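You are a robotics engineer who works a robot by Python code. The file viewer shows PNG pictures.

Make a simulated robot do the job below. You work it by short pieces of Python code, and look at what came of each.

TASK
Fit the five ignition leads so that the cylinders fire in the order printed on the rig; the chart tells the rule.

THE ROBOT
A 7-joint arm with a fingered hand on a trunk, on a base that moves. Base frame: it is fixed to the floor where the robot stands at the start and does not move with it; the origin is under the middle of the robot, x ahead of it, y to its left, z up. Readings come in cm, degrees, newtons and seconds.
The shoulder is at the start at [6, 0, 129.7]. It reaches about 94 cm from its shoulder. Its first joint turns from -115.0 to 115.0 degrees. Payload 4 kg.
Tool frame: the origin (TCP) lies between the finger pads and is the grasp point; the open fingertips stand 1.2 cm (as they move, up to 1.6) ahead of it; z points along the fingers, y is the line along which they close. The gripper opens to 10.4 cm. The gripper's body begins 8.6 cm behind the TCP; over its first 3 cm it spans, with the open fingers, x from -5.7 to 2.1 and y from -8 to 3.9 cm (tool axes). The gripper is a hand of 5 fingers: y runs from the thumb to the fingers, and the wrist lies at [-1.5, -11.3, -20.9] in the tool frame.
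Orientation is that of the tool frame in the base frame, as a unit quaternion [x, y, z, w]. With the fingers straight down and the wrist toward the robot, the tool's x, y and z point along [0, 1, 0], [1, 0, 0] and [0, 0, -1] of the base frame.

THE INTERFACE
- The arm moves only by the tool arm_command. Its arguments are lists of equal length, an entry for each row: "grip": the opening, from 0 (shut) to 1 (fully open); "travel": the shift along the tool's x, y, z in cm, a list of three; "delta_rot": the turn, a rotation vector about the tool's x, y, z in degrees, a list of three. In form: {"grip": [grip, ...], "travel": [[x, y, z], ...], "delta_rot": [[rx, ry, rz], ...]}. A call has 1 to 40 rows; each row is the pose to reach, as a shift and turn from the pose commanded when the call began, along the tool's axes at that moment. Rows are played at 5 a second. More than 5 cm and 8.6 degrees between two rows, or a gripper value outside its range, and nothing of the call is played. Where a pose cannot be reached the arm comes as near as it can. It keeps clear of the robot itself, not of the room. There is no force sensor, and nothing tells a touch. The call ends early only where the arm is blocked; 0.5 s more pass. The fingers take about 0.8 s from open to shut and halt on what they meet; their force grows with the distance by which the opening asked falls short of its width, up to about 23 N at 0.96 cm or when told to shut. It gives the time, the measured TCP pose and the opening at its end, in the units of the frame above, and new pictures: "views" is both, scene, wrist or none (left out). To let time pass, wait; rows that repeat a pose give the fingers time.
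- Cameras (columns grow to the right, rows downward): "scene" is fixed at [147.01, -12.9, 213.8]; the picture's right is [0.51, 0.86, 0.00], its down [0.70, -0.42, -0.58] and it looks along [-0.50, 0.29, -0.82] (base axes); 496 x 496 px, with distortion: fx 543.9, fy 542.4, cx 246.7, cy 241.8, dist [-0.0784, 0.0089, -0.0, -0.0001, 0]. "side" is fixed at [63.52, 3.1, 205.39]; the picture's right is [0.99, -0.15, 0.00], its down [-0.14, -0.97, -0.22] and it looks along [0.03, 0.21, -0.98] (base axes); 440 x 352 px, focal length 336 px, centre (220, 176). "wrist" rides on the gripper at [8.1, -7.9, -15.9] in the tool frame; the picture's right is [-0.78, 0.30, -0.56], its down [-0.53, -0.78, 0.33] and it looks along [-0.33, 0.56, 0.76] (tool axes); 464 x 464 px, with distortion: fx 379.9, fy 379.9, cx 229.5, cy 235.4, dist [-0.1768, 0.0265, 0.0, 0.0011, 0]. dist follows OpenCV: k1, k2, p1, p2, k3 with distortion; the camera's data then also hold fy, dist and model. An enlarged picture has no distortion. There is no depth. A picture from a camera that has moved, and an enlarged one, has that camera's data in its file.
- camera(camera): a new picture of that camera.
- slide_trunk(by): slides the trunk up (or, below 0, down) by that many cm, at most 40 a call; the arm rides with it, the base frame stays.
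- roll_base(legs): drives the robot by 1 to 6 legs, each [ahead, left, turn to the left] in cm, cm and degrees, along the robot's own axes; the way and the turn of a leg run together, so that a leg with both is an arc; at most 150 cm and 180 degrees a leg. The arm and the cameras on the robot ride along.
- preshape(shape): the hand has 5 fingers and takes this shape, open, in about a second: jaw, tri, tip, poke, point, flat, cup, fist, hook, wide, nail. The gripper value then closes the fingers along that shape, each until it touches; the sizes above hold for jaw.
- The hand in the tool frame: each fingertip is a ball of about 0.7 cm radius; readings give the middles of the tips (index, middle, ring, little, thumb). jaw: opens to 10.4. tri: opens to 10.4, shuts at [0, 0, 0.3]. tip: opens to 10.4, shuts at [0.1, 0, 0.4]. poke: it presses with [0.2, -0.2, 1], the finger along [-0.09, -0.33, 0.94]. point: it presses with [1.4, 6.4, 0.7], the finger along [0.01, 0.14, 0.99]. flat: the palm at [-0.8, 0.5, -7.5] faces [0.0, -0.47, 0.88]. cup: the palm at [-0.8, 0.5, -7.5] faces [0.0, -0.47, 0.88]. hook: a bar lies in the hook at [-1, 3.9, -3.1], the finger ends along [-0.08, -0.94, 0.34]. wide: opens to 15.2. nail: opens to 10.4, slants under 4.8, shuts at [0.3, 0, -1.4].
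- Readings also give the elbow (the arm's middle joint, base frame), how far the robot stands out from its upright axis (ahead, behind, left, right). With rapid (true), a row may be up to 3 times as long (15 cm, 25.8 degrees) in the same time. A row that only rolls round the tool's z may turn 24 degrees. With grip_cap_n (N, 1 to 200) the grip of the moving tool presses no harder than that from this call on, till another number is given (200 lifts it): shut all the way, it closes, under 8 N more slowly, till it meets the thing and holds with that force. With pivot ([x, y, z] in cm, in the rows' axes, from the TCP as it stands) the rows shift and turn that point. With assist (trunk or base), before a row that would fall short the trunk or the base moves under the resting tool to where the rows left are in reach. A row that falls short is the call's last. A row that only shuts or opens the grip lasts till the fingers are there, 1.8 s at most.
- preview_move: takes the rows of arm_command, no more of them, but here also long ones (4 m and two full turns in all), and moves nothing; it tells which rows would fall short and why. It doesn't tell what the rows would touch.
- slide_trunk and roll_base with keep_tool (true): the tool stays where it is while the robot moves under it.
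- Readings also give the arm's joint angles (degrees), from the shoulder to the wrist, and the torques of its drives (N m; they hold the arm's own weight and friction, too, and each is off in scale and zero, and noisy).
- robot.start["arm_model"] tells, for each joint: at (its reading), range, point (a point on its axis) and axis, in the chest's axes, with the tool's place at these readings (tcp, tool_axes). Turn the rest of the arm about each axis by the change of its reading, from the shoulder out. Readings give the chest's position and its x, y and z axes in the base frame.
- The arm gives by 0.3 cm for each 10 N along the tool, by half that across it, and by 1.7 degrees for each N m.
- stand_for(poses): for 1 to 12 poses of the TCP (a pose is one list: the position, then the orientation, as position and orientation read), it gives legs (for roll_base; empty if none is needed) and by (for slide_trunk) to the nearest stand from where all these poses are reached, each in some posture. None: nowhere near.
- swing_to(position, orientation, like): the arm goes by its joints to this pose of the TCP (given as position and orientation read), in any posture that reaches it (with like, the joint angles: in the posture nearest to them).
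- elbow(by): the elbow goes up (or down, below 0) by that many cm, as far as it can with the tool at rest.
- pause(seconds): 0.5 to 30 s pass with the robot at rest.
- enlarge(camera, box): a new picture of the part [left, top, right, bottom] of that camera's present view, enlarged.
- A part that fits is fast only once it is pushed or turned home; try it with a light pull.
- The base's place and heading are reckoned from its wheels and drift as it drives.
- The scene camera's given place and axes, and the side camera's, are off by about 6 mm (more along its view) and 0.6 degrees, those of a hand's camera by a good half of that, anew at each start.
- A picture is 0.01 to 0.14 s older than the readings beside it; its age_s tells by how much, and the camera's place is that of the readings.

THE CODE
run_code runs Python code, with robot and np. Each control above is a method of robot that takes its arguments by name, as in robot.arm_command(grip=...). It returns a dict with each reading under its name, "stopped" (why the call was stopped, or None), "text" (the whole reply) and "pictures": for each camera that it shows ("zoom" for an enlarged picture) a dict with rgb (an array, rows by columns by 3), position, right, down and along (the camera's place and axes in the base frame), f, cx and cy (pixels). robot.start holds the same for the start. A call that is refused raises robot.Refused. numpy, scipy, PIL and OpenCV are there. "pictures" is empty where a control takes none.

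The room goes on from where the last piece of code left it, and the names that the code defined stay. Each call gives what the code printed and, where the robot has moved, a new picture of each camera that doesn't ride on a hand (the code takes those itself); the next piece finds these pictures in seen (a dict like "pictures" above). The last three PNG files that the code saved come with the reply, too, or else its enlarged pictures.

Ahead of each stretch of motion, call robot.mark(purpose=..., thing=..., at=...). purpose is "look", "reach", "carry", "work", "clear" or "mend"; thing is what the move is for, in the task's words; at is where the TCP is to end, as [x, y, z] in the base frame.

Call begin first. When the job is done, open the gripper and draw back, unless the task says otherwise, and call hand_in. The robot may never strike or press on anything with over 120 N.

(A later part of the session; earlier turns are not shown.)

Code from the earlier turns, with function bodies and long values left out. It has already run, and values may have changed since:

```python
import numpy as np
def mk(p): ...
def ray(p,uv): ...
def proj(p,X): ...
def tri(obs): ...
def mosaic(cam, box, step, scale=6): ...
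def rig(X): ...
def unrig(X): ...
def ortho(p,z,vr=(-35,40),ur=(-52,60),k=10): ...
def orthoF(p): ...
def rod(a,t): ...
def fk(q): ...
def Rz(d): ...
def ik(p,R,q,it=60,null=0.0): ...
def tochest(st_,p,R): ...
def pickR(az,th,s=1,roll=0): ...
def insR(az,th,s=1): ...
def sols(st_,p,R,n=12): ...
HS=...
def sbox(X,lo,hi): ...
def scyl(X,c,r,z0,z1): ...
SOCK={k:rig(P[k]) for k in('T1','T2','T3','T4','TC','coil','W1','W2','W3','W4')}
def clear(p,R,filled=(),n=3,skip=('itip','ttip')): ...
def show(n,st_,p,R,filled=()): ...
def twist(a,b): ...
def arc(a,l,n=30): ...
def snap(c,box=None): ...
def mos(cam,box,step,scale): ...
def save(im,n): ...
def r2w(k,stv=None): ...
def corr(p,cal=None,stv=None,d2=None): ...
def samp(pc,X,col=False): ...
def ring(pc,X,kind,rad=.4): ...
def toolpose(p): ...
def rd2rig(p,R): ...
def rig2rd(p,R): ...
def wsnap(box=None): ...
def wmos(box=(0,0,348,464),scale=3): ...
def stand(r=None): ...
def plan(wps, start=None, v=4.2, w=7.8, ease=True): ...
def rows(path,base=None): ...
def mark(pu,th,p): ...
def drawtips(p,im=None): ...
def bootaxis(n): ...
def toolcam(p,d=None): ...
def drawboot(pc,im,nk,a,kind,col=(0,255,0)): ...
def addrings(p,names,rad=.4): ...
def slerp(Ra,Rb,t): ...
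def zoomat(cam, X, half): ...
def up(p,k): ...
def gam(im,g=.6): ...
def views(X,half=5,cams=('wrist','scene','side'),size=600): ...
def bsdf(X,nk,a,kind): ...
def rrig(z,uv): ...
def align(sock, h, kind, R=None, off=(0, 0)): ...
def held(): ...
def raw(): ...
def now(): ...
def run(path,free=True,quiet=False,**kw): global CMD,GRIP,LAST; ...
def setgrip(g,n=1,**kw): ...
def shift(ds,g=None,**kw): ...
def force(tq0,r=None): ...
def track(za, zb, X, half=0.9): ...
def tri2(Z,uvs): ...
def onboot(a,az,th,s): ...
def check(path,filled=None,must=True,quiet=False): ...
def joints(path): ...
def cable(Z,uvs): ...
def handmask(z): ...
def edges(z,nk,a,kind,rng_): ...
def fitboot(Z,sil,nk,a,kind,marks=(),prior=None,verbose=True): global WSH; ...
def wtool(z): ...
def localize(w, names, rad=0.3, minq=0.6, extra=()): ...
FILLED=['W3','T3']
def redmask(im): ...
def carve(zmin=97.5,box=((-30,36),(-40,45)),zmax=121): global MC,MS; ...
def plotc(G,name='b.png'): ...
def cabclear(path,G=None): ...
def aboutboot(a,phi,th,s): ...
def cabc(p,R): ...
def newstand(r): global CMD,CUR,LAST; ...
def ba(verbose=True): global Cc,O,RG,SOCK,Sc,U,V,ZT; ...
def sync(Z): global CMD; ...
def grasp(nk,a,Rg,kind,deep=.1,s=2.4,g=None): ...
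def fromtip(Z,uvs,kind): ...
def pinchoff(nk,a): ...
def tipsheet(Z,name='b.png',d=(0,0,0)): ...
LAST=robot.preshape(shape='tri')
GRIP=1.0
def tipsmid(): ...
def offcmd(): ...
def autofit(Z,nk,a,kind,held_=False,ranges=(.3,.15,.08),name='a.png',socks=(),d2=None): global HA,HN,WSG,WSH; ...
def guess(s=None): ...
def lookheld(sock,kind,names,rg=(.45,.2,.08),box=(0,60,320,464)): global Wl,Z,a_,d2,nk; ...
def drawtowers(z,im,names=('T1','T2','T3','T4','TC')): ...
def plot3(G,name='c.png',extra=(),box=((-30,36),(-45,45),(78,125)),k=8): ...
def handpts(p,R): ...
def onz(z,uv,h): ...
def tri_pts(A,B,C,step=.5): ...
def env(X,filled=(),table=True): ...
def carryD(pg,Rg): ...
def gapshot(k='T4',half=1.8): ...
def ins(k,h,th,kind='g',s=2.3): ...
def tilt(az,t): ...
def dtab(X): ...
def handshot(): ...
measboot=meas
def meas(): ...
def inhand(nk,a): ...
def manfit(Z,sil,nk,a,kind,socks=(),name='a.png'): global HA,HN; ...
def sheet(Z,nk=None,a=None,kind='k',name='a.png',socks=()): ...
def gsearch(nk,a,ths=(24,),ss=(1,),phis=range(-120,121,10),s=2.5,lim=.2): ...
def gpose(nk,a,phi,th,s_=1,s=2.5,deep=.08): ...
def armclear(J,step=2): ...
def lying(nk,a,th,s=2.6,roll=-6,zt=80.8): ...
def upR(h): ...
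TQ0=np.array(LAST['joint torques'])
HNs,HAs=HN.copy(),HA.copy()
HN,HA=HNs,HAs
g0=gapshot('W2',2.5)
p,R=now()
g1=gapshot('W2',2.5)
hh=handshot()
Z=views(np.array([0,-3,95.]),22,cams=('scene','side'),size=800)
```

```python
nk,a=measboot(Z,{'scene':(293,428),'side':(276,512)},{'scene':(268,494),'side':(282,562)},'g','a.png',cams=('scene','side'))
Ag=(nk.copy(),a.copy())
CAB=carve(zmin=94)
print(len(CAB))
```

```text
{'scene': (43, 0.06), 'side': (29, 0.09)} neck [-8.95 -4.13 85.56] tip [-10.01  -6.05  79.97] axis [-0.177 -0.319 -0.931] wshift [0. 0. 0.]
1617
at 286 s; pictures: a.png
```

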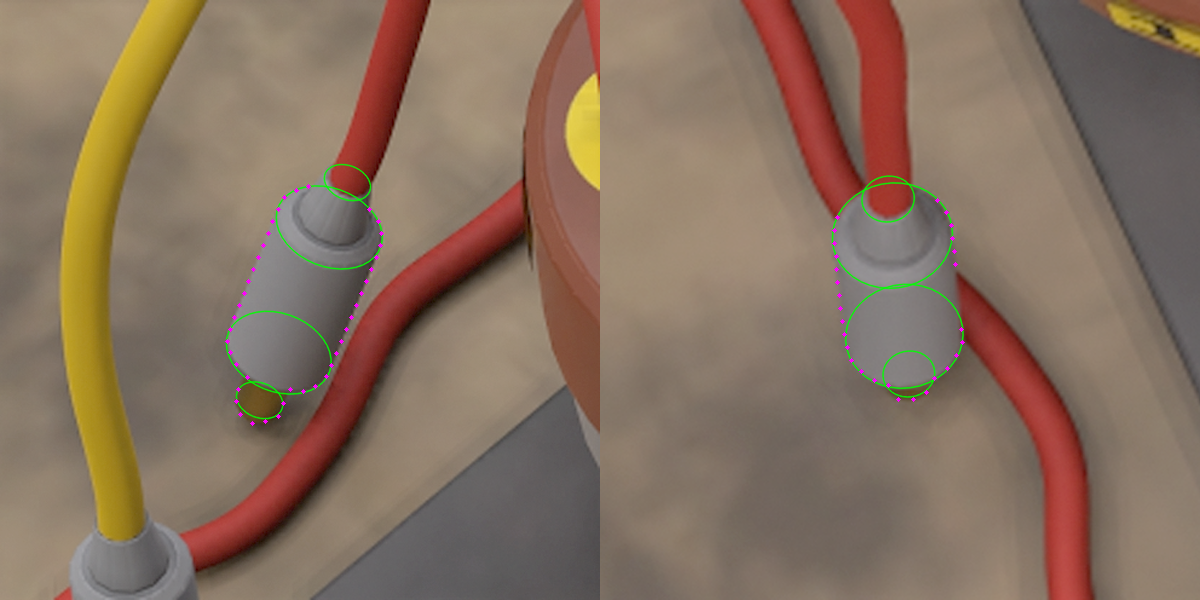

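```python
CAB=carve(zmin=86.5)
gsearch(nk,a,ths=(22,30,38),ss=(1,),phis=range(-180,181,15),lim=0.0)
plot3(CAB)
```

```text
1 22 0 h 60 [(1.8, 'table', 'itip'), (1.9, 'plate', 'ttip')] cab 1.3 lD [(22, [20, 93, 7, 51, -142, -77, -28])]
1 22 15 h 45 [(1.6, 'table', 'itip'), (2.2, 'plate', 'ttip')] cab 1.3 lD [(35, [3, 89, -22, 69, 82, 77, 136])]
1 22 30 h 30 [(1.4, 'table', 'itip'), (2.6, 'plate', 'ttip')] cab 1.4 lP [(60, [15, 82, -3, 82, -98, -55, -53])]
1 22 45 h 15 [(1.3, 'table', 'itip'), (3.0, 'plate', 'ttip')] cab 1.1 lP [(59, [7, 82, -8, 92, -68, -56, -68])]
1 22 60 h 0 [(1.2, 'table', 'itip'), (3.3, 'plate', 'itip')] cab 0.8 lP [(53, [10, 82, 2, 99, -44, -52, -88])]
1 22 75 h -14 [(1.1, 'table', 'itip'), (2.8, 'plate', 'itip')] cab 0.6 lP [(50, [19, 87, 18, 102, -21, -55, -115])]
1 22 90 h -29 [(1.0, 'table', 'itip'), (2.3, 'plate', 'itip')] cab 0.4 lD [(52, [-43, 96, -29, 100, 20, -58, -57])]
1 22 105 h -44 [(0.9, 'table', 'iDIP'), (1.7, 'dist', 'mD')] cab 0.1 lD [(47, [-22, 90, -2, 94, 33, -68, -94])]
1 30 0 h 60 [(1.9, 'plate', 'ttip'), (1.9, 'table', 'itip')] cab 0.4 lD [(34, [43, 115, 79, 53, 127, -81, 15])]
1 30 15 h 45 [(1.7, 'table', 'itip'), (2.2, 'plate', 'ttip')] cab 0.5 lD [(48, [8, 85, -10, 69, -115, -66, -32])]
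1 30 30 h 30 [(1.5, 'table', 'itip'), (2.6, 'plate', 'ttip')] cab 0.5 lP [(48, [21, 80, 9, 82, -116, -42, -38])]
1 30 45 h 15 [(1.4, 'table', 'itip'), (3.0, 'plate', 'ttip')] cab 0.1 lP [(59, [23, 79, 13, 92, -85, -31, -63])]
1 30 60 h 0 [(1.2, 'table', 'itip'), (3.4, 'plate', 'itip')] cab -0.1 lP [(53, [1, 79, -6, 99, -44, -49, -72])]
1 30 75 h -14 [(1.1, 'table', 'itip'), (2.9, 'dist', 'lP')] cab -0.0 lP [(50, [20, 84, 20, 102, -16, -46, -114])]
1 30 90 h -29 [(1.1, 'table', 'itip'), (2.2, 'dist', 'mD')] cab -0.3 lD [(51, [-11, 83, -1, 101, 8, -57, -89])]
1 30 105 h -44 [(1.1, 'table', 'itip'), (1.5, 'dist', 'mD')] cab -0.7 lM [(49, [-62, 104, -42, 96, 37, -31, -38])]
1 30 120 h -59 [(0.8, 'dist', 'mP'), (1.1, 'table', 'itip')] cab -0.8 lD [(38, [-25, 89, 0, 87, -126, 62, 82])]
1 38 0 h 60 [(0.4, 'coil', 'wr'), (1.9, 'plate', 'ttip')] cab -0.4 lD [(30, [-1, 92, -25, 53, -117, -84, -22])]
1 38 15 h 45 [(1.8, 'table', 'itip'), (2.2, 'plate', 'ttip')] cab -0.3 lD [(34, [-10, 90, -37, 68, -93, -80, -27])]
1 38 30 h 30 [(1.6, 'table', 'itip'), (2.6, 'plate', 'ttip')] cab -0.4 lP [(56, [8, 79, -6, 81, -108, -49, -29])]
1 38 45 h 15 [(1.4, 'table', 'itip'), (3.0, 'dist', 'lP')] cab -0.6 lP [(61, [16, 77, 8, 91, -91, -30, -45])]
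1 38 60 h 0 [(1.3, 'table', 'itip'), (2.5, 'dist', 'lP')] cab -0.4 lP [(54, [9, 76, 4, 98, -50, -33, -70])]
1 38 75 h -14 [(1.2, 'table', 'itip'), (2.0, 'dist', 'lP')] cab -0.4 lD [(51, [9, 78, 11, 101, -15, -38, -95])]
1 38 90 h -29 [(1.1, 'table', 'itip'), (1.5, 'dist', 'lP')] cab -0.8 lM [(51, [-20, 80, -10, 101, 6, -46, -72])]
1 38 105 h -44 [(0.9, 'dist', 'lP'), (1.1, 'table', 'itip')] cab -0.8 rM [(55, [-1, 84, 16, 97, 27, -59, -107])]
1 38 120 h -59 [(0.4, 'dist', 'lP'), (1.1, 'table', 'itip')] cab -0.7 lD [(62, [-40, 88, -19, 89, 64, -40, -83])]
at 286 s; pictures: c.png
```

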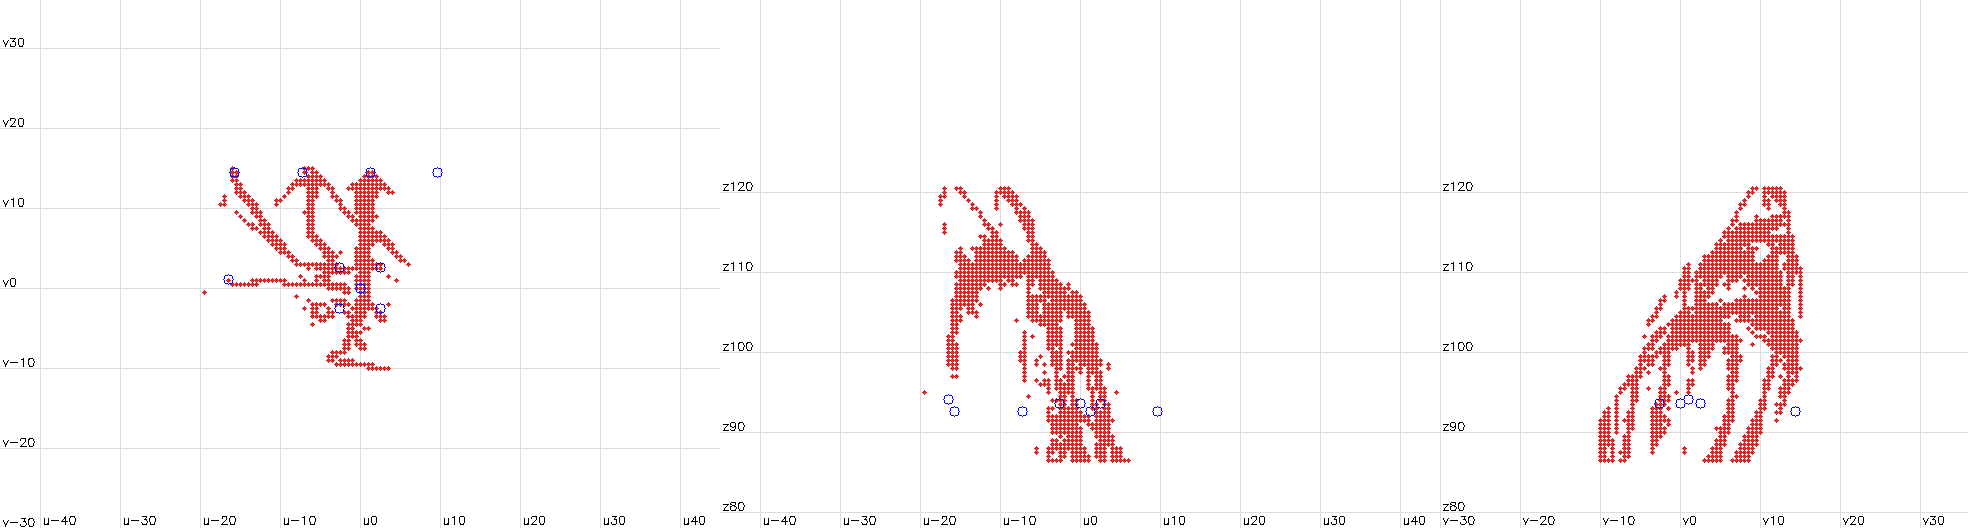

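```python
print({k:np.round(v,1).tolist() for k,v in HS.items()})
for th in (20,26):
  for h in range(-70,21,10):
    p,R=ins('T2',h,th,'g',1)[:2]
    print(th,h,clear(p,R,FILLED,4,skip=()))
```

```text
{'itip': [0.8, 1.9, 0.3, 0.7], 'iDIP': [0.9, 2.8, -1.6, 0.9], 'iPIP': [1.1, 3.4, -3.7, 1.0], 'iP': [1.0, 3.2, -5.8, 1.0], 'iM': [1.3, 2.4, -8.0, 1.2], 'ttip': [0.0, -1.9, 0.3, 0.7], 'tIP': [0.3, -3.2, -2.0, 1.0], 'tP': [0.4, -3.8, -4.5, 1.2], 'tM': [0.4, -4.0, -7.0, 1.6], 'tB': [0.0, -4.5, -10.0, 2.3], 'mD': [-0.9, 2.8, -1.6, 0.9], 'mP': [-1.0, 3.5, -4.0, 1.0], 'rD': [-2.7, 0.0, -3.8, 0.9], 'rP': [-3.0, 2.5, -4.0, 1.0], 'lD': [-4.2, -0.1, -4.4, 0.9], 'lP': [-4.7, 1.9, -4.8, 1.0], 'mM': [-0.9, 2.6, -7.8, 1.2], 'rM': [-2.9, 2.4, -8.0, 1.2], 'lM': [-4.7, 1.8, -8.5, 1.2], 'p1': [-3.6, -0.5, -11.0, 2.2], 'p2': [0.0, -0.5, -11.0, 2.2], 'p3': [-3.0, -3.5, -13.0, 2.6], 'p4': [0.0, -3.5, -13.0, 2.6], 'f1': [-1.5, -6.3, -14.3, 3.6], 'f2': [-1.5, -8.8, -17.6, 4.0], 'wr': [-1.5, -11.3, -20.9, 4.8], 'cam': [8.6, -8.6, -16.9, 2.0], 'br': [4.5, -8.0, -16.5, 1.5]}
20 -70 [(1.9, 'T4', 'itip'), (1.9, 'TC', 'itip'), (2.0, 'chart', 'cam'), (2.1, 'T2', 'itip')]
20 -60 [(2.1, 'T2', 'itip'), (2.2, 'T4', 'itip'), (2.3, 'TC', 'itip'), (3.9, 'dist', 'itip')]
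20 -50 [(2.1, 'T2', 'itip'), (2.5, 'T4', 'itip'), (2.6, 'TC', 'itip'), (3.9, 'T1', 'ttip')]
20 -40 [(2.1, 'T2', 'itip'), (2.3, 'TC', 'ttip'), (2.8, 'T4', 'itip'), (3.7, 'T1', 'ttip')]
20 -30 [(2.0, 'TC', 'ttip'), (2.1, 'T2', 'itip'), (3.1, 'T4', 'itip'), (3.5, 'T1', 'ttip')]
20 -20 [(1.7, 'TC', 'ttip'), (2.1, 'T2', 'itip'), (3.4, 'T1', 'ttip'), (3.5, 'T4', 'itip')]
20 -10 [(1.3, 'TC', 'ttip'), (2.1, 'T2', 'itip'), (3.3, 'T1', 'ttip'), (3.8, 'T4', 'itip')]
20 0 [(1.0, 'TC', 'ttip'), (2.1, 'T2', 'itip'), (3.3, 'T1', 'ttip'), (3.8, 'T4', 'ttip')]
20 10 [(0.7, 'TC', 'ttip'), (2.1, 'T2', 'itip'), (3.1, 'T1', 'tIP'), (3.5, 'T4', 'ttip')]
20 20 [(0.4, 'TC', 'ttip'), (2.1, 'T2', 'itip'), (2.9, 'T1', 'tIP'), (3.2, 'T4', 'ttip')]
26 -70 [(2.0, 'T4', 'itip'), (2.0, 'TC', 'itip'), (2.1, 'T2', 'itip'), (2.3, 'chart', 'cam')]
26 -60 [(2.1, 'T2', 'itip'), (2.2, 'T4', 'itip'), (2.3, 'TC', 'itip'), (3.9, 'dist', 'itip')]
26 -50 [(2.1, 'T2', 'itip'), (2.5, 'T4', 'itip'), (2.6, 'TC', 'ttip'), (3.9, 'T1', 'ttip')]
26 -40 [(2.1, 'T2', 'itip'), (2.3, 'TC', 'ttip'), (2.9, 'T4', 'itip'), (3.7, 'T1', 'ttip')]
26 -30 [(2.0, 'TC', 'ttip'), (2.1, 'T2', 'itip'), (3.2, 'T4', 'itip'), (3.5, 'T1', 'ttip')]
26 -20 [(1.7, 'TC', 'ttip'), (2.1, 'T2', 'itip'), (3.4, 'T1', 'ttip'), (3.5, 'T4', 'itip')]
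26 -10 [(1.3, 'TC', 'ttip'), (2.1, 'T2', 'itip'), (3.3, 'T1', 'ttip'), (3.9, 'T4', 'itip')]
26 0 [(1.0, 'TC', 'ttip'), (2.1, 'T2', 'itip'), (3.3, 'T1', 'ttip'), (3.8, 'T4', 'ttip')]
26 10 [(0.7, 'TC', 'ttip'), (2.1, 'T2', 'itip'), (3.3, 'T1', 'tIP'), (3.5, 'T4', 'ttip')]
26 20 [(0.4, 'TC', 'ttip'), (2.1, 'T2', 'itip'), (3.2, 'T1', 'tIP'), (3.2, 'T4', 'ttip')]
at 286 s; pictures: none, as the robot has not moved
```

```python
p,R=now()
pg,Rg,n_=gpose(*Ag,86,24,1,2.55,.2)
print(pg,n_,Rg.round(2))
zh=R[:,2]*[1,1,0];zh/=np.linalg.norm(zh)
p0=p+[0,0,-.4]
wr=[(p0-4.5*zh+[0,0,.8],R,.33,2.2),
    (np.array([6,9.5,99.]),insR(-42,24,1),.36),
    (np.array([-5,10,99.]),insR(-28,24,1),.4),
    (np.array([-14,5,93.]),slerp(insR(-26,24,1),Rg,.6),.42),
    (pg-5.5*n_+[0,0,2.2],Rg,.42,3),
    (pg-3.0*n_+[0,0,.6],Rg,.42,1.8)]
GRIP_=GRIP;GRIP=.3
path=plan(wr,start=(p0,R));GRIP=GRIP_
check(path);cabclear(path)
print([clear(p_,R_,FILLED,1,skip=())[0] for p_,R_,g in path])
J=joints(path) if True else None
```

```text
[-9.48749476 -4.87215793 83.26328824] [ 0.90383666 -0.4271182  -0.02548222] [[-0.53  0.39  0.75]
 [-0.12  0.85 -0.52]
 [-0.84 -0.36 -0.4 ]]
17 rows; clearance [(0.7, 'cover', 'iDIP', 0), (1.1, 'cover', 'iDIP', 1)] | every row is in reach
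cable: 0.6ttip 0.4ttip 2.7tIP 4.1ttip 4.2tIP 4.0tIP 4.5ttip 6.0ttip 5.6ttip 4.4ttip 3.3itip 3.0itip 3.1mD 3.4mD 2.9lP 2.0lP 1.8lP
[(0.2, 'W2', 'ttip'), (0.7, 'cover', 'itip'), (1.6, 'cover', 'itip'), (2.7, 'chart', 'wr'), (4.1, 'chart', 'cam'), (4.5, 'chart', 'p2'), (4.6, 'chart', 'p2'), (4.7, 'chart', 'iM'), (6.5, 'chart', 'iM'), (8.5, 'dist', 'itip'), (8.0, 'dist', 'itip'), (7.5, 'dist', 'itip'), (5.7, 'table', 'itip'), (3.5, 'table', 'itip'), (2.3, 'table', 'itip'), (1.8, 'table', 'itip'), (1.6, 'table', 'itip')]
at 286 s; pictures: scene, side
```

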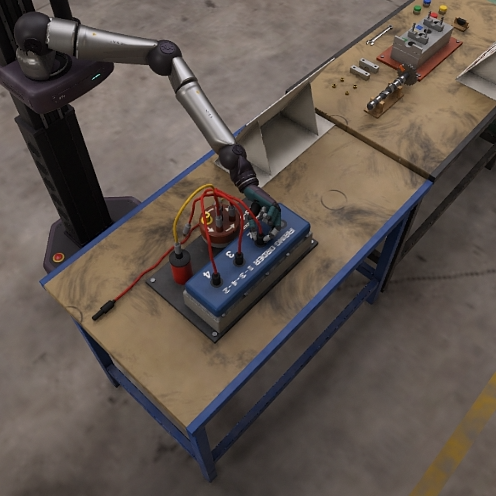

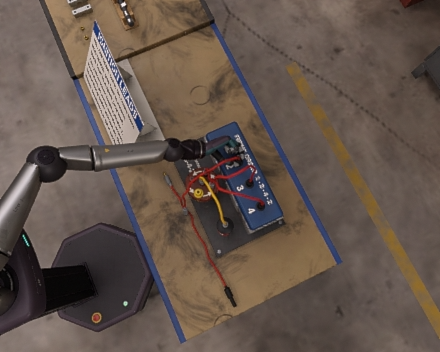

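```python
J=joints(path);armclear(J,1);print(J[:,:7].round().astype(int)[::2])
```

```text
el[-37, 17, 119] ch3 tb19 cab6 | el[-38, 18, 119] ch2 tb19 cab8 | el[-41, 20, 120] ch1 tb20 cab10 | el[-45, 22, 119] ch2 tb22 cab13 | el[-49, 23, 117] ch6 tb23 cab14 | el[-53, 24, 115] ch10 tb23 cab16 | el[-57, 23, 113] ch13 tb23 cab18 | el[-61, 23, 112] ch17 tb23 cab21 | el[-63, 22, 111] ch19 tb22 cab22 | el[-65, 21, 110] ch21 tb21 cab23 | el[-65, 20, 108] ch22 tb19 cab22 | el[-65, 18, 107] ch22 tb17 cab21 | el[-65, 17, 105] ch23 tb16 cab21 | el[-64, 16, 104] ch23 tb14 cab20 | el[-63, 15, 103] ch23 tb13 cab19 | el[-62, 15, 102] ch23 tb12 cab18 | el[-62, 14, 102] ch22 tb12 cab17
[[ -47  107  -73   53   -8    9   26]
 [ -55  106  -73   61   -7    6   27]
 [ -71  110  -78   84   -2  -17   32]
 [ -85  118  -75  103    6  -34   32]
 [ -97  121  -67  114    6  -39   32]
 [-102  127  -60  116    8  -41   30]
 [-101  133  -56  113   12  -42   28]
 [ -99  139  -55  108   14  -41   27]
 [ -96  140  -58  105   14  -41   27]]
at 286 s; pictures: none, as the robot has not moved
```

```python
wr=[(p0-3.2*zh+[0,0,.7],Rz(3)@R,.33,2.0),
    (np.array([7,7.3,98.5]),insR(-40,24,1),.36),
    (np.array([-5,9,99.]),insR(-26,24,1),.4),
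    (np.array([-14,4.5,93.]),slerp(insR(-26,24,1),Rg,.6),.42),
    (pg-5.5*n_+[0,0,2.2],Rg,.42,3),
    (pg-3.0*n_+[0,0,.6],Rg,.42,1.8)]
GRIP_=GRIP;GRIP=.3
path=plan(wr,start=(p0,R));GRIP=GRIP_
check(path);cabclear(path)
print([clear(p_,R_,FILLED,1,skip=())[0] for p_,R_,g in path][:9])
J=joints(path);armclear(J[:7],1)
```

```text
17 rows; clearance [(0.8, 'cover', 'iDIP', 0), (1.2, 'cover', 'iDIP', 1)] | every row is in reach
cable: 0.7ttip 0.2ttip 1.7tIP 2.6ttip 2.5ttip 2.8tIP 3.8ttip 5.5ttip 5.1ttip 4.0itip 3.0itip 3.0itip 3.2mD 3.5mD 2.8lP 2.0lP 1.8lP
[(0.1, 'W2', 'ttip'), (0.8, 'cover', 'itip'), (2.3, 'cover', 'itip'), (2.3, 'T4', 'tIP'), (2.5, 'T4', 'ttip'), (4.2, 'T4', 'ttip'), (5.8, 'chart', 'iM'), (6.0, 'chart', 'iM'), (7.6, 'chart', 'iM')]
el[-37, 17, 119] ch3 tb19 cab6 | el[-38, 18, 119] ch3 tb19 cab7 | el[-42, 20, 118] ch4 tb21 cab9 | el[-46, 22, 116] ch6 tb22 cab11 | el[-50, 23, 115] ch9 tb23 cab13 | el[-54, 23, 113] ch12 tb23 cab15 | el[-57, 22, 111] ch15 tb23 cab18
at 286 s; pictures: scene, side
```

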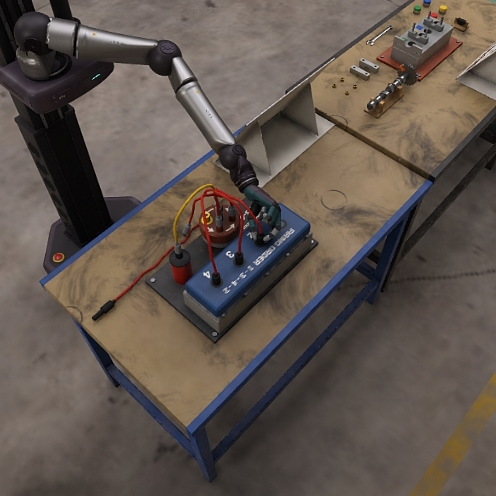

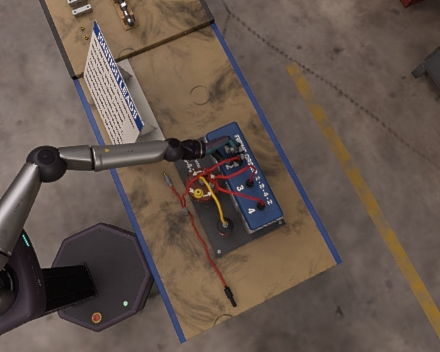

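```python
mark('clear','ignition lead 2, black boot in well 2',wr[1][0])
run([(p0,R,0),(p0,R,.33)],free=False)
path=[(a_,b_,max(g,.33)) for a_,b_,g in path]
run(path[:4],free=False) if False else None
mark('reach','ignition lead 2, grey boot',pg)
run(path)
Z=views(Ag[0]+3*Ag[1],4.5)
nk,a=autofit(Z,*Ag,'g')
```

```text
t 287.9 at [14.55  1.58 94.52] err [ 0.13 -0.04  0.04] [-0.04 -0.08  0.14] w 3.41 tips [0.91, 2.4, 0.41] [-0.03, -2.5, 0.25] q [-46, 107, -74, 53, -8, 7, 26] tq [-1.09, -22.56, -7.2, 1.5, -0.16, 0.39, 0.13]
t 293.6 at [-12.2   -3.6   84.05] err [-0.   -0.01  0.11] [ 0.13 -0.24  0.3 ] w 4.16 tips [0.9, 2.8, 0.36] [0.03, -2.86, 0.22] q [-49, 96, -32, 106, -164, 61, 131] tq [-1.88, -16.05, -4.89, 2.8, 0.65, 0.91, 0.15]
{'wrist': (59, 0.08), 'scene': (42, 0.08), 'side': (29, 0.11)} neck [-8.94 -4.09 85.57] tip [-10.03  -6.03  80.  ] axis [-0.181 -0.323 -0.929] wshift [-0.02 -0.06 -0.09]
at 294 s; pictures: scene, side, a.png
```

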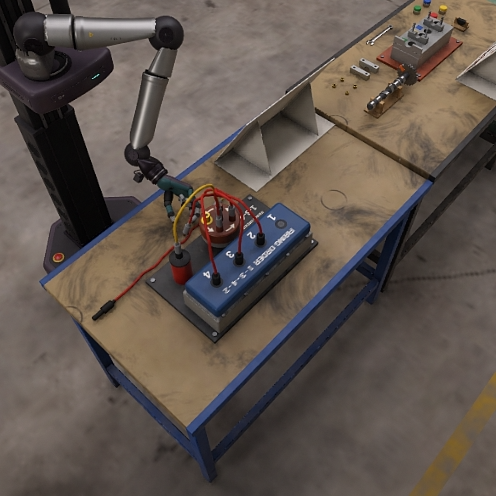

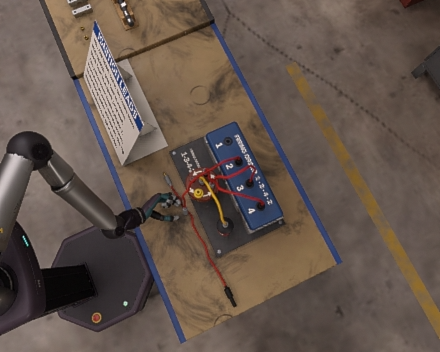

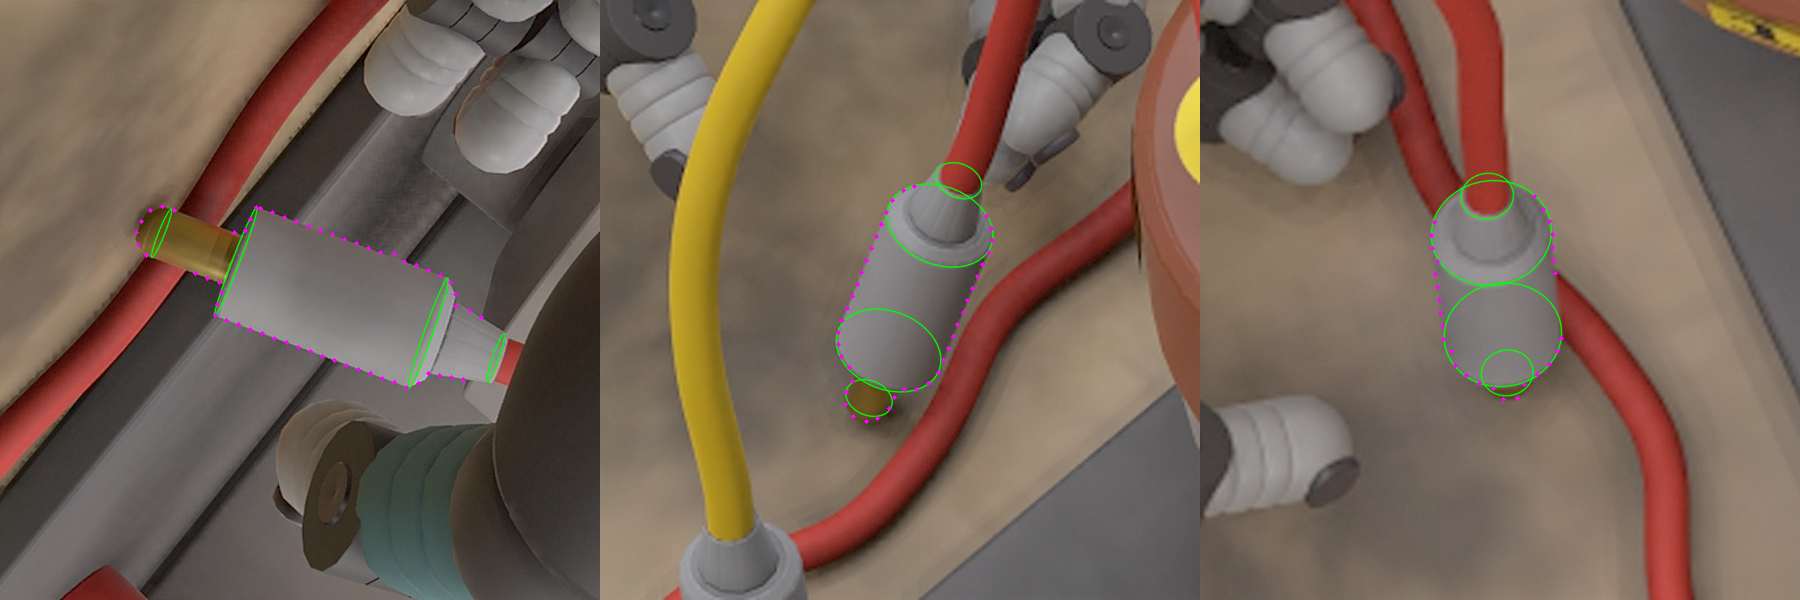

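```python
Ag=(nk.copy(),a.copy())
pg,Rg,n_=gpose(nk,a,86,24,1,2.55,.22);pg=pg-WSH*.7
mark('reach','ignition lead 2, grey boot',pg)
path=[(pg-2*n_+[0,0,.3],Rg,.42),(pg-.9*n_,Rg,.38),(pg-.2*n_,Rg,.34),(pg,Rg,.3),(pg,Rg,0)]
check(path)
run(path)
Z=views(nk+3*a,4.5)
nk,a=autofit(Z,nk,a,'g',held_=True);inhand(nk,a)
h0=handshot()
```

```text
5 rows; clearance [(1.2, 'table', 'iDIP', 1), (1.2, 'table', 'iDIP', 2)] | would fall short: row 3, 4, 5 (row 3: the arm would meet the robot's body; short by 0.3 cm and 0.0 degrees; another posture of the arm reaches the last pose; with assist the robot looks for a place from which the rows are in reach)
Traceback (most recent call last):
  File "code175", line 6, in <module>
    check(path)
    ~~~~~^^^^^^
  File "code36", line 7, in check
    if must and not ok:raise RuntimeError('preview')
                       ^^^^^^^^^^^^^^^^^^^^^^^^^^^^^
RuntimeError: preview
at 294 s; pictures: scene, side
```

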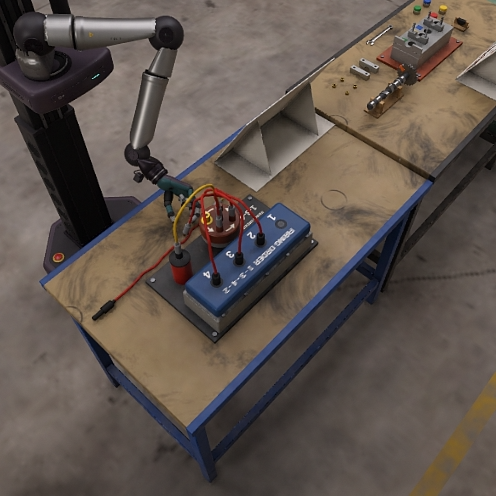

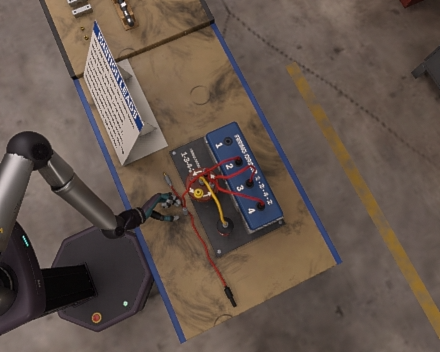

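```python
print(robot.start['arm_model'] if False else [ (j['range']) for j in robot.start['arm_model']['joints']] if 'joints' in robot.start['arm_model'] else robot.start['arm_model'].keys())
print(LAST['joint angles'],LAST.get('elbow'))
def testg(phi,th):
    pg,Rg,n_=gpose(*Ag,phi,th,1,2.55,.22)
    p,R=now()
    pa=plan([(pg-1.2*n_,Rg,.38,1.2),(pg,Rg,.3,1)],ease=False)
    Ri=insR(-30,th,1);pi_=ins('T2',-30,th,'g',2.55)[0]
    pb=plan([(pg+[-1,1,6],Rg,0),(np.array([-8.5,2,96]),slerp(Rg,Ri,.7),0),(pi_+[-1,.5,3.6],Ri,0),(pi_+[0,0,2.6],Ri,0),(pi_+[0,0,-1],Ri,0)],start=(pg,Rg))
    pv=robot.preview_move(**rows(pa+pb));print(phi,th,len(pa),len(pb),pv['text'].split('\n')[0][:200])
for phi in (70,78,86,94):
    for th in (20,24,29):testg(phi,th)
```

```text
dict_keys(['at', 'range', 'point', 'axis', 'slides', 'tcp', 'tool_axes'])
[-48.7, 95.7, -31.6, 105.7, -164.3, 60.6, 131.3] [18.41, 34.14, 125.78]
70 20 4 9 would fall short: row 1, 2, 3, 4, 5, 6, 7, 8 (row 1: the arm would meet the robot's body; short by 0.3 cm and 5.0 degrees; another posture of the arm reaches the last pose; with assist the robot looks
70 24 4 9 would fall short: row 1, 2, 3, 4, 5, 6, 7, 8, 9, 10 (row 1: the arm would meet the robot's body; short by 0.3 cm and 5.0 degrees; another posture of the arm reaches the last pose; with assist the robo
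70 29 4 9 would fall short: row 1, 2, 3, 4, 5, 6, 7, 8, 9, 10, 11, 12, 13 (row 1: joint 5 at its end (1 is at the shoulder); short by 0.3 cm and 6.0 degrees; another posture of the arm reaches the last pose; wi
78 20 3 9 would fall short: row 1, 2, 3, 4, 5, 6 (row 1: the arm would meet the robot's body; short by 0.6 cm and 3.0 degrees; another posture of the arm reaches the last pose; with assist the robot looks for a
78 24 3 9 would fall short: row 1, 2, 3, 4, 5, 6, 7, 8, 9, 10 (row 1: the arm would meet the robot's body; short by 0.8 cm and 4.0 degrees; another posture of the arm reaches the last pose; with assist the robo
78 29 3 9 would fall short: row 1, 2, 3, 4, 5, 6, 7, 8, 9, 10, 11, 12 (row 1: joint 5 at its end (1 is at the shoulder); short by 0.8 cm and 5.0 degrees; another posture of the arm reaches the last pose; with a
86 20 3 9 every row is in reach
86 24 3 9 would fall short: row 3, 4, 5, 6, 7, 9 (row 3: the arm would meet the robot's body; short by 0.6 cm and 0.0 degrees; another posture of the arm reaches the last pose; with assist the robot looks for a
86 29 3 9 would fall short: row 1, 2, 3, 4, 5, 6, 7, 8, 9, 10, 11, 12 (row 1: joint 5 at its end (1 is at the shoulder); short by 0.7 cm and 2.0 degrees; another posture of the arm reaches the last pose; with a
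94 20 3 9 every row is in reach
94 24 3 9 every row is in reach
94 29 3 9 would fall short: row 7, 8, 9, 10, 11, 12 (row 7: joint 5 at its end (1 is at the shoulder); short by 2.7 cm and 4.0 degrees; another posture of the arm reaches the last pose; with assist the robot lo
at 294 s; pictures: scene, side
```

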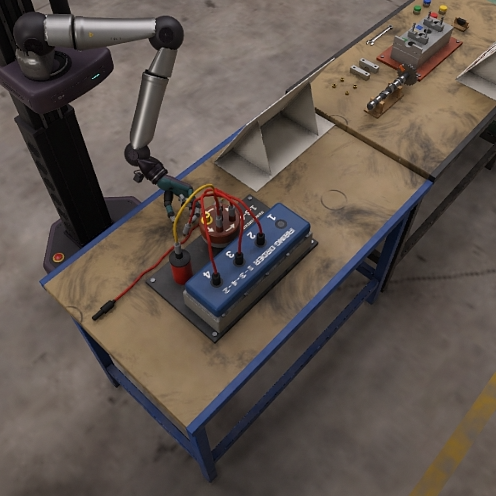

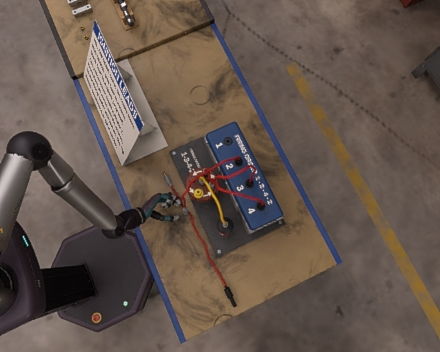

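```python
pg,Rg,n_=gpose(*Ag,94,22.5,1,2.55,.22);pg=pg-WSH*.7
p,R=now()
mark('reach','ignition lead 2, grey boot',pg)
path=[(pg-2.2*n_+[0,0,.4]+.4*((p-(pg-3*n_))*[1,1,0]),slerp(R,Rg,.6),.42),(pg-1.1*n_,Rg,.39),(pg-.3*n_,Rg,.35),(pg,Rg,.3),(pg,Rg,0)]
check(path);print(clear(pg,Rg,FILLED,3,skip=()))
run(path)
Z=views(Ag[0]+3*Ag[1],4.5)
nk,a=autofit(Z,*Ag,'g',held_=True);inhand(nk,a)
h0=handshot()
```

```text
5 rows; clearance [(1.0, 'table', 'iDIP', 1), (1.0, 'table', 'iDIP', 2)] | every row is in reach
[(1.0, 'table', 'itip'), (2.1, 'dist', 'mD'), (2.1, 'plate', 'itip')]
t 296.7 at [-9.32 -4.78 83.26] err [ 0.13  0.02 -0.07] [ 0.01 -0.05  0.14] w 1.06 tips [0.84, 1.44, 0.32] [0.0, -1.18, 0.14] q [-49, 98, -32, 98, -152, 53, 126] tq [-1.52, -16.72, -5.53, 2.12, 0.52, 1.01, 0.1]
{'wrist': (42, 0.12), 'scene': (29, 0.21), 'side': (18, 0.08)} neck [-9.07 -3.7  85.49] tip [-10.12  -5.87  80.  ] axis [-0.175 -0.362 -0.916] wshift [-0.05 -0.06  0.01]
pinch s 2.65 off [ 0.24  0.05 -0.54] axis in tool [ 0.914 -0.033  0.405] tipline -0.011
i s 3.30 dist 1.34 beyond 0.14 | m s 1.74 dist 1.25 beyond 0.95 | t s 2.55 dist 1.35 beyond 0.31 | theta 24.0 lat -1.8
at 297 s; pictures: scene, side, a.png
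```

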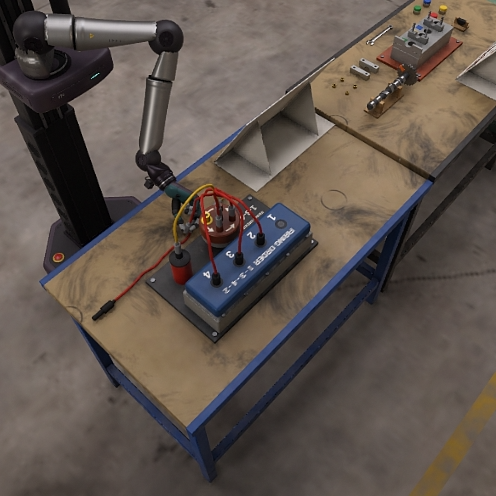

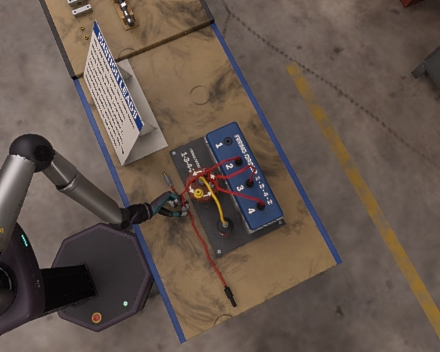

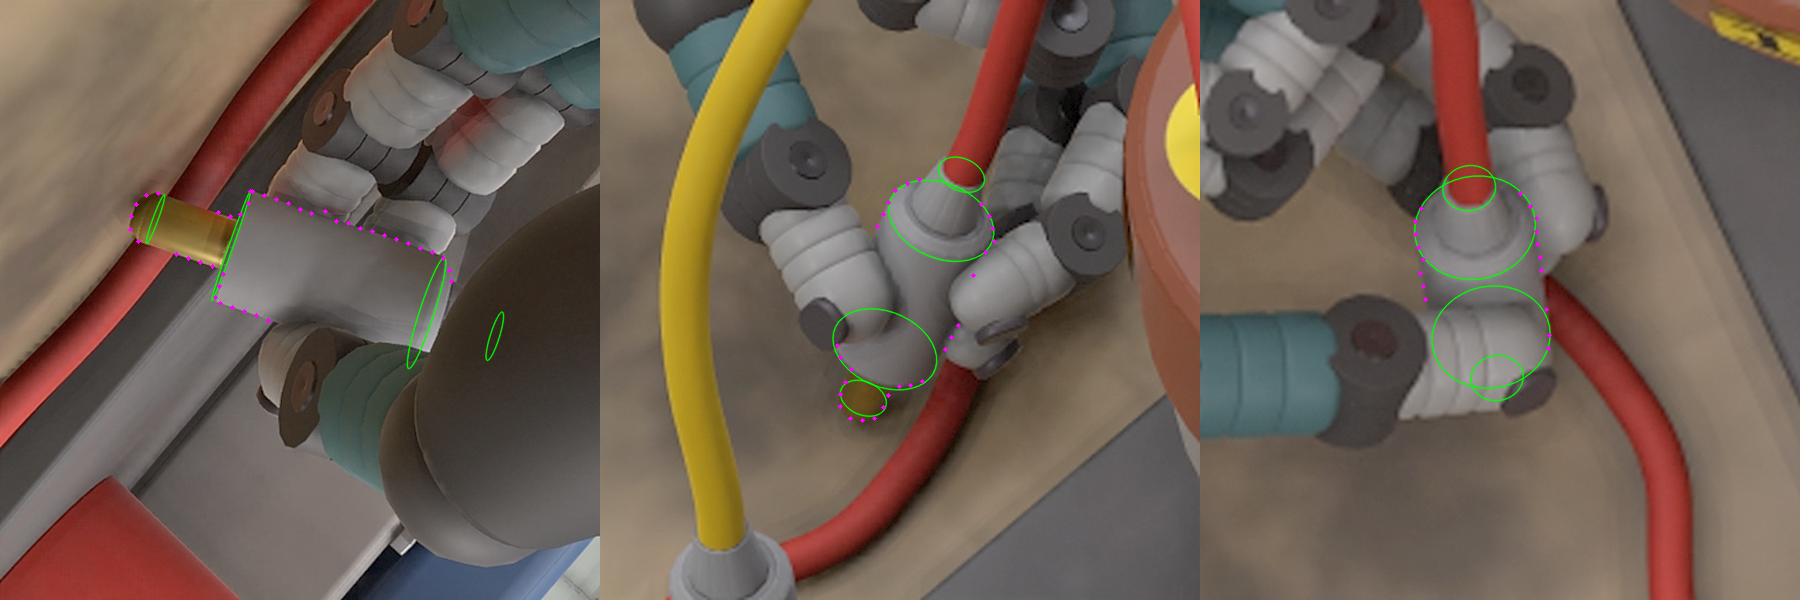

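```python
p,R=now()
pe,Re=align('T2',1.0,'g',insR(-38,24,1))
print(pe,Re.round(2))
wps=[(p+[-.5,.8,4],slerp(R,Re,.25),0,2.6),(np.array([-9.3,0,92.]),slerp(R,Re,.7),0),(np.array([-7,2.8,98.6]),Re,0),(pe+[-1.2,.4,.8],Re,0,2),(pe,Re,0,1.3)]
path=plan(wps,v=3.3)
mark('carry','ignition lead 2, grey boot to tower 2',pe)
check(path)
print([(p_+R_@(HN+6*HA)).round(1).tolist() for p_,R_,g in path])
pb,Rb=align('T2',-2.9,'g',Re)
check(path+[(pe*.5+pb*.5,Re,0),(pb,Re,0)])
```

```text
[-2.48258503  2.3164426  98.07488284] [[-0.3   0.62  0.73]
 [ 0.27  0.79 -0.55]
 [-0.91  0.03 -0.41]]
11 rows; clearance [(2.3, 'dist', 'mD', 0), (2.3, 'dist', 'mD', 2)] | every row is in reach
[[-10.3, -5.7, 81.1], [-10.5, -5.0, 83.4], [-10.2, -3.1, 85.8], [-9.7, -0.7, 87.8], [-9.1, 1.0, 90.5], [-8.4, 2.2, 93.2], [-6.7, 3.0, 95.1], [-4.8, 3.0, 95.3], [-3.2, 2.8, 95.2], [-2.7, 2.6, 94.7], [-2.5, 2.5, 94.5]]
13 rows; clearance [(1.4, 'T2', 'iDIP', 12), (2.3, 'dist', 'mD', 0)] | every row is in reach
at 297 s; pictures: scene, side
```

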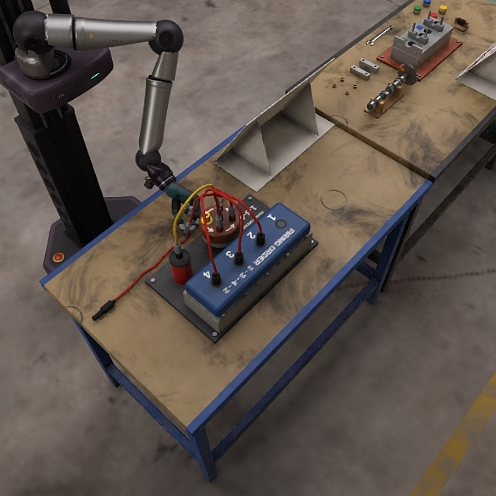

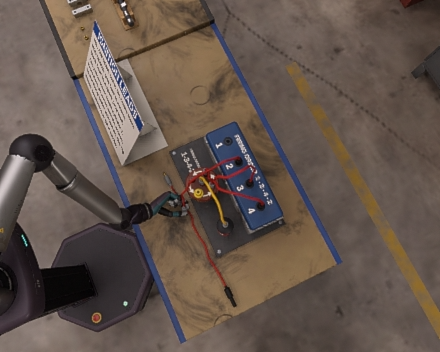

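```python
run(path)
h1=handshot();save(np.hstack([h0,h1]),'b.png')
nk,a=held()
Z=views(nk+4*a,4.5)
nk,a=autofit(Z,nk,a,'g',held_=True,socks=('T2',));inhand(nk,a)
```

```text
t 299.3 at [-2.41  2.4  98.2 ] err [0.08 0.08 0.13] [-0.06 -0.17 -0.14] w 1.07 tips [0.94, 1.28, 0.42] [0.0, -1.18, 0.14] q [-48, 76, -33, 104, -155, 54, 136] tq [-1.09, -17.45, -5.22, -0.6, 0.33, 1.34, 0.14]
{'wrist': (43, 0.09), 'scene': (12, 0.11), 'side': (14, 0.15)} neck [ -2.64   2.56 100.62] tip [-2.48  2.42 94.63] axis [ 0.026 -0.023 -0.999] wshift [-0.01 -0.19 -0.08]
tip - T2 [ 0.06 -0.12  1.1 ]
pinch s 2.63 off [ 0.27  0.07 -0.56] axis in tool [ 0.9   -0.035  0.435] tipline 0.008
i s 3.50 dist 1.27 beyond 0.15 | m s 1.78 dist 1.21 beyond 0.82 | t s 2.62 dist 1.27 beyond 0.31 | theta 25.9 lat -2.0
at 299 s; pictures: scene, side, b.png, a.png
```

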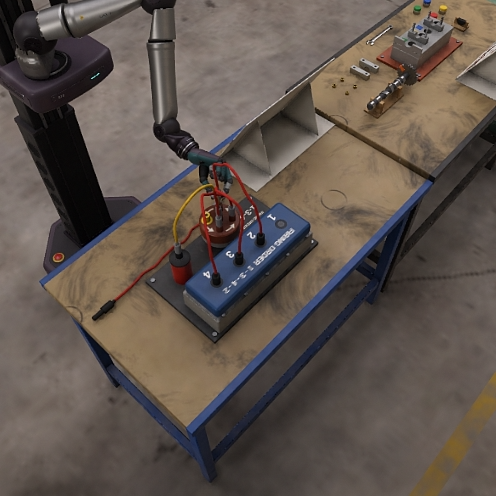

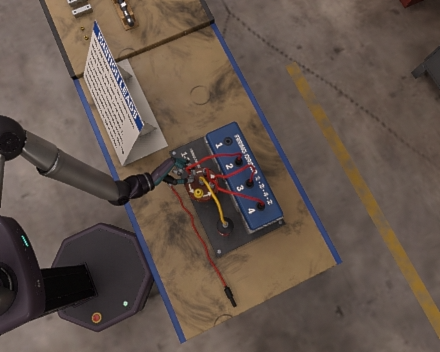

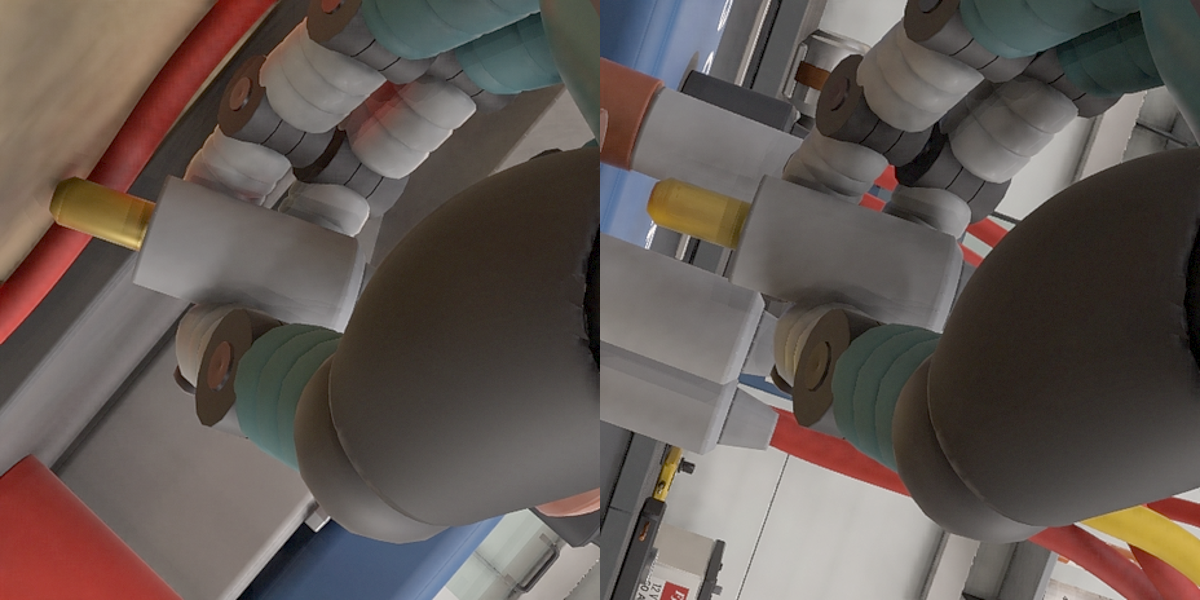

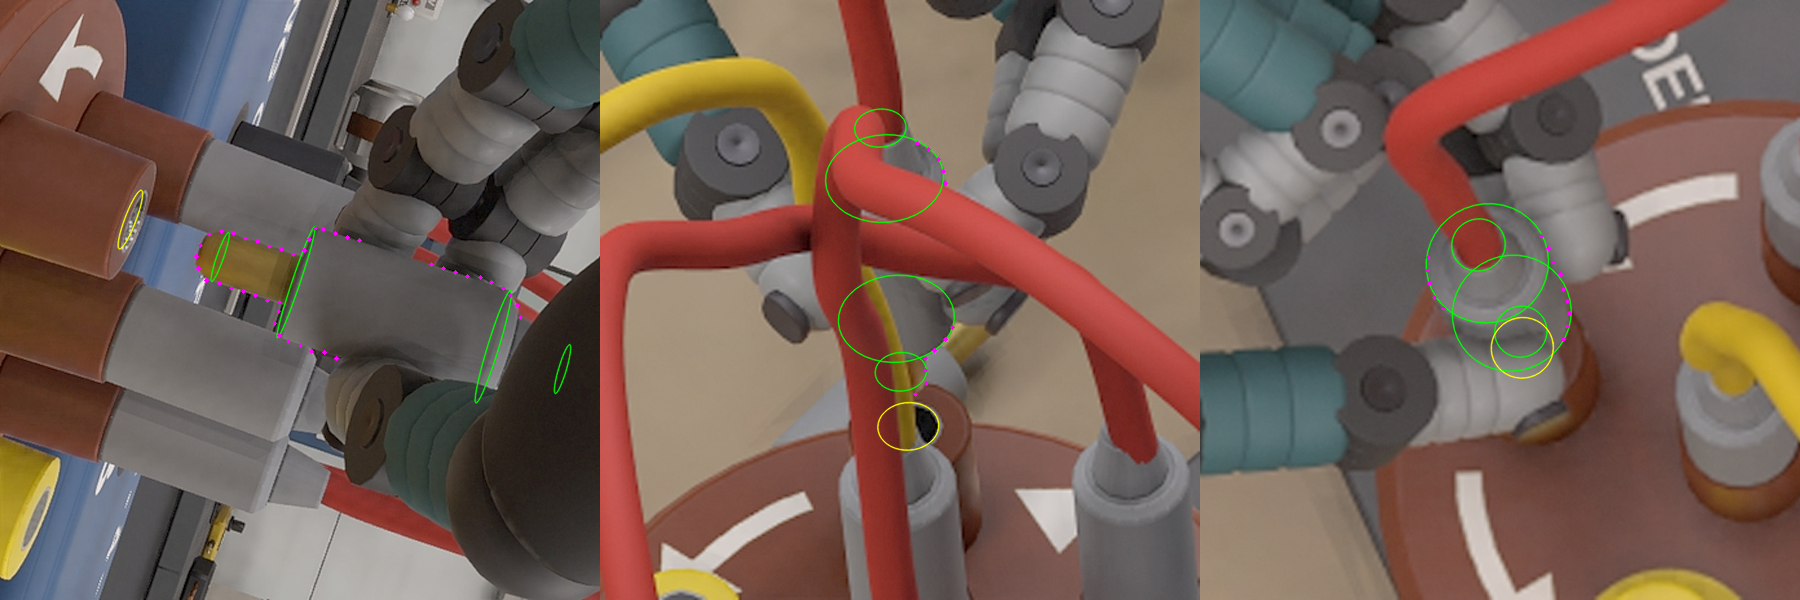

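```python
TQ0=np.array(LAST['joint torques'])
p1,R1=align('T2',.55,'g');p2,_=align('T2',.1,'g');p3,_=align('T2',-.7,'g')
mark('carry','ignition lead 2, grey boot into tower 2',p3)
path=[(p1,R1,0),(p2,R1,0),((p2+p3)/2,R1,0),(p3,R1,0)]
check(path)
run(path,free=False)
print(force(TQ0))
g0=gapshot('T2',2.2);hh=handshot()
save(np.hstack([g0,hh,h1]),'a.png')
```

```text
4 rows; clearance [(2.7, 'T2', 'iDIP', 3), (3.0, 'T2', 'iDIP', 2)] | every row is in reach
t 300.8 at [-2.41  2.33 96.38] err [ 0.02 -0.05  0.07] [ 0.14 -0.37 -0.09] w 0.99 tips [0.85, 1.28, 0.43] [0.0, -1.18, 0.14] q [-46, 78, -31, 102, -156, 54, 137] tq [-1.07, -16.45, -4.01, -0.71, 0.16, 0.67, 0.19]
[-1.4  0.   4. ]
at 301 s; pictures: scene, side, a.png
```

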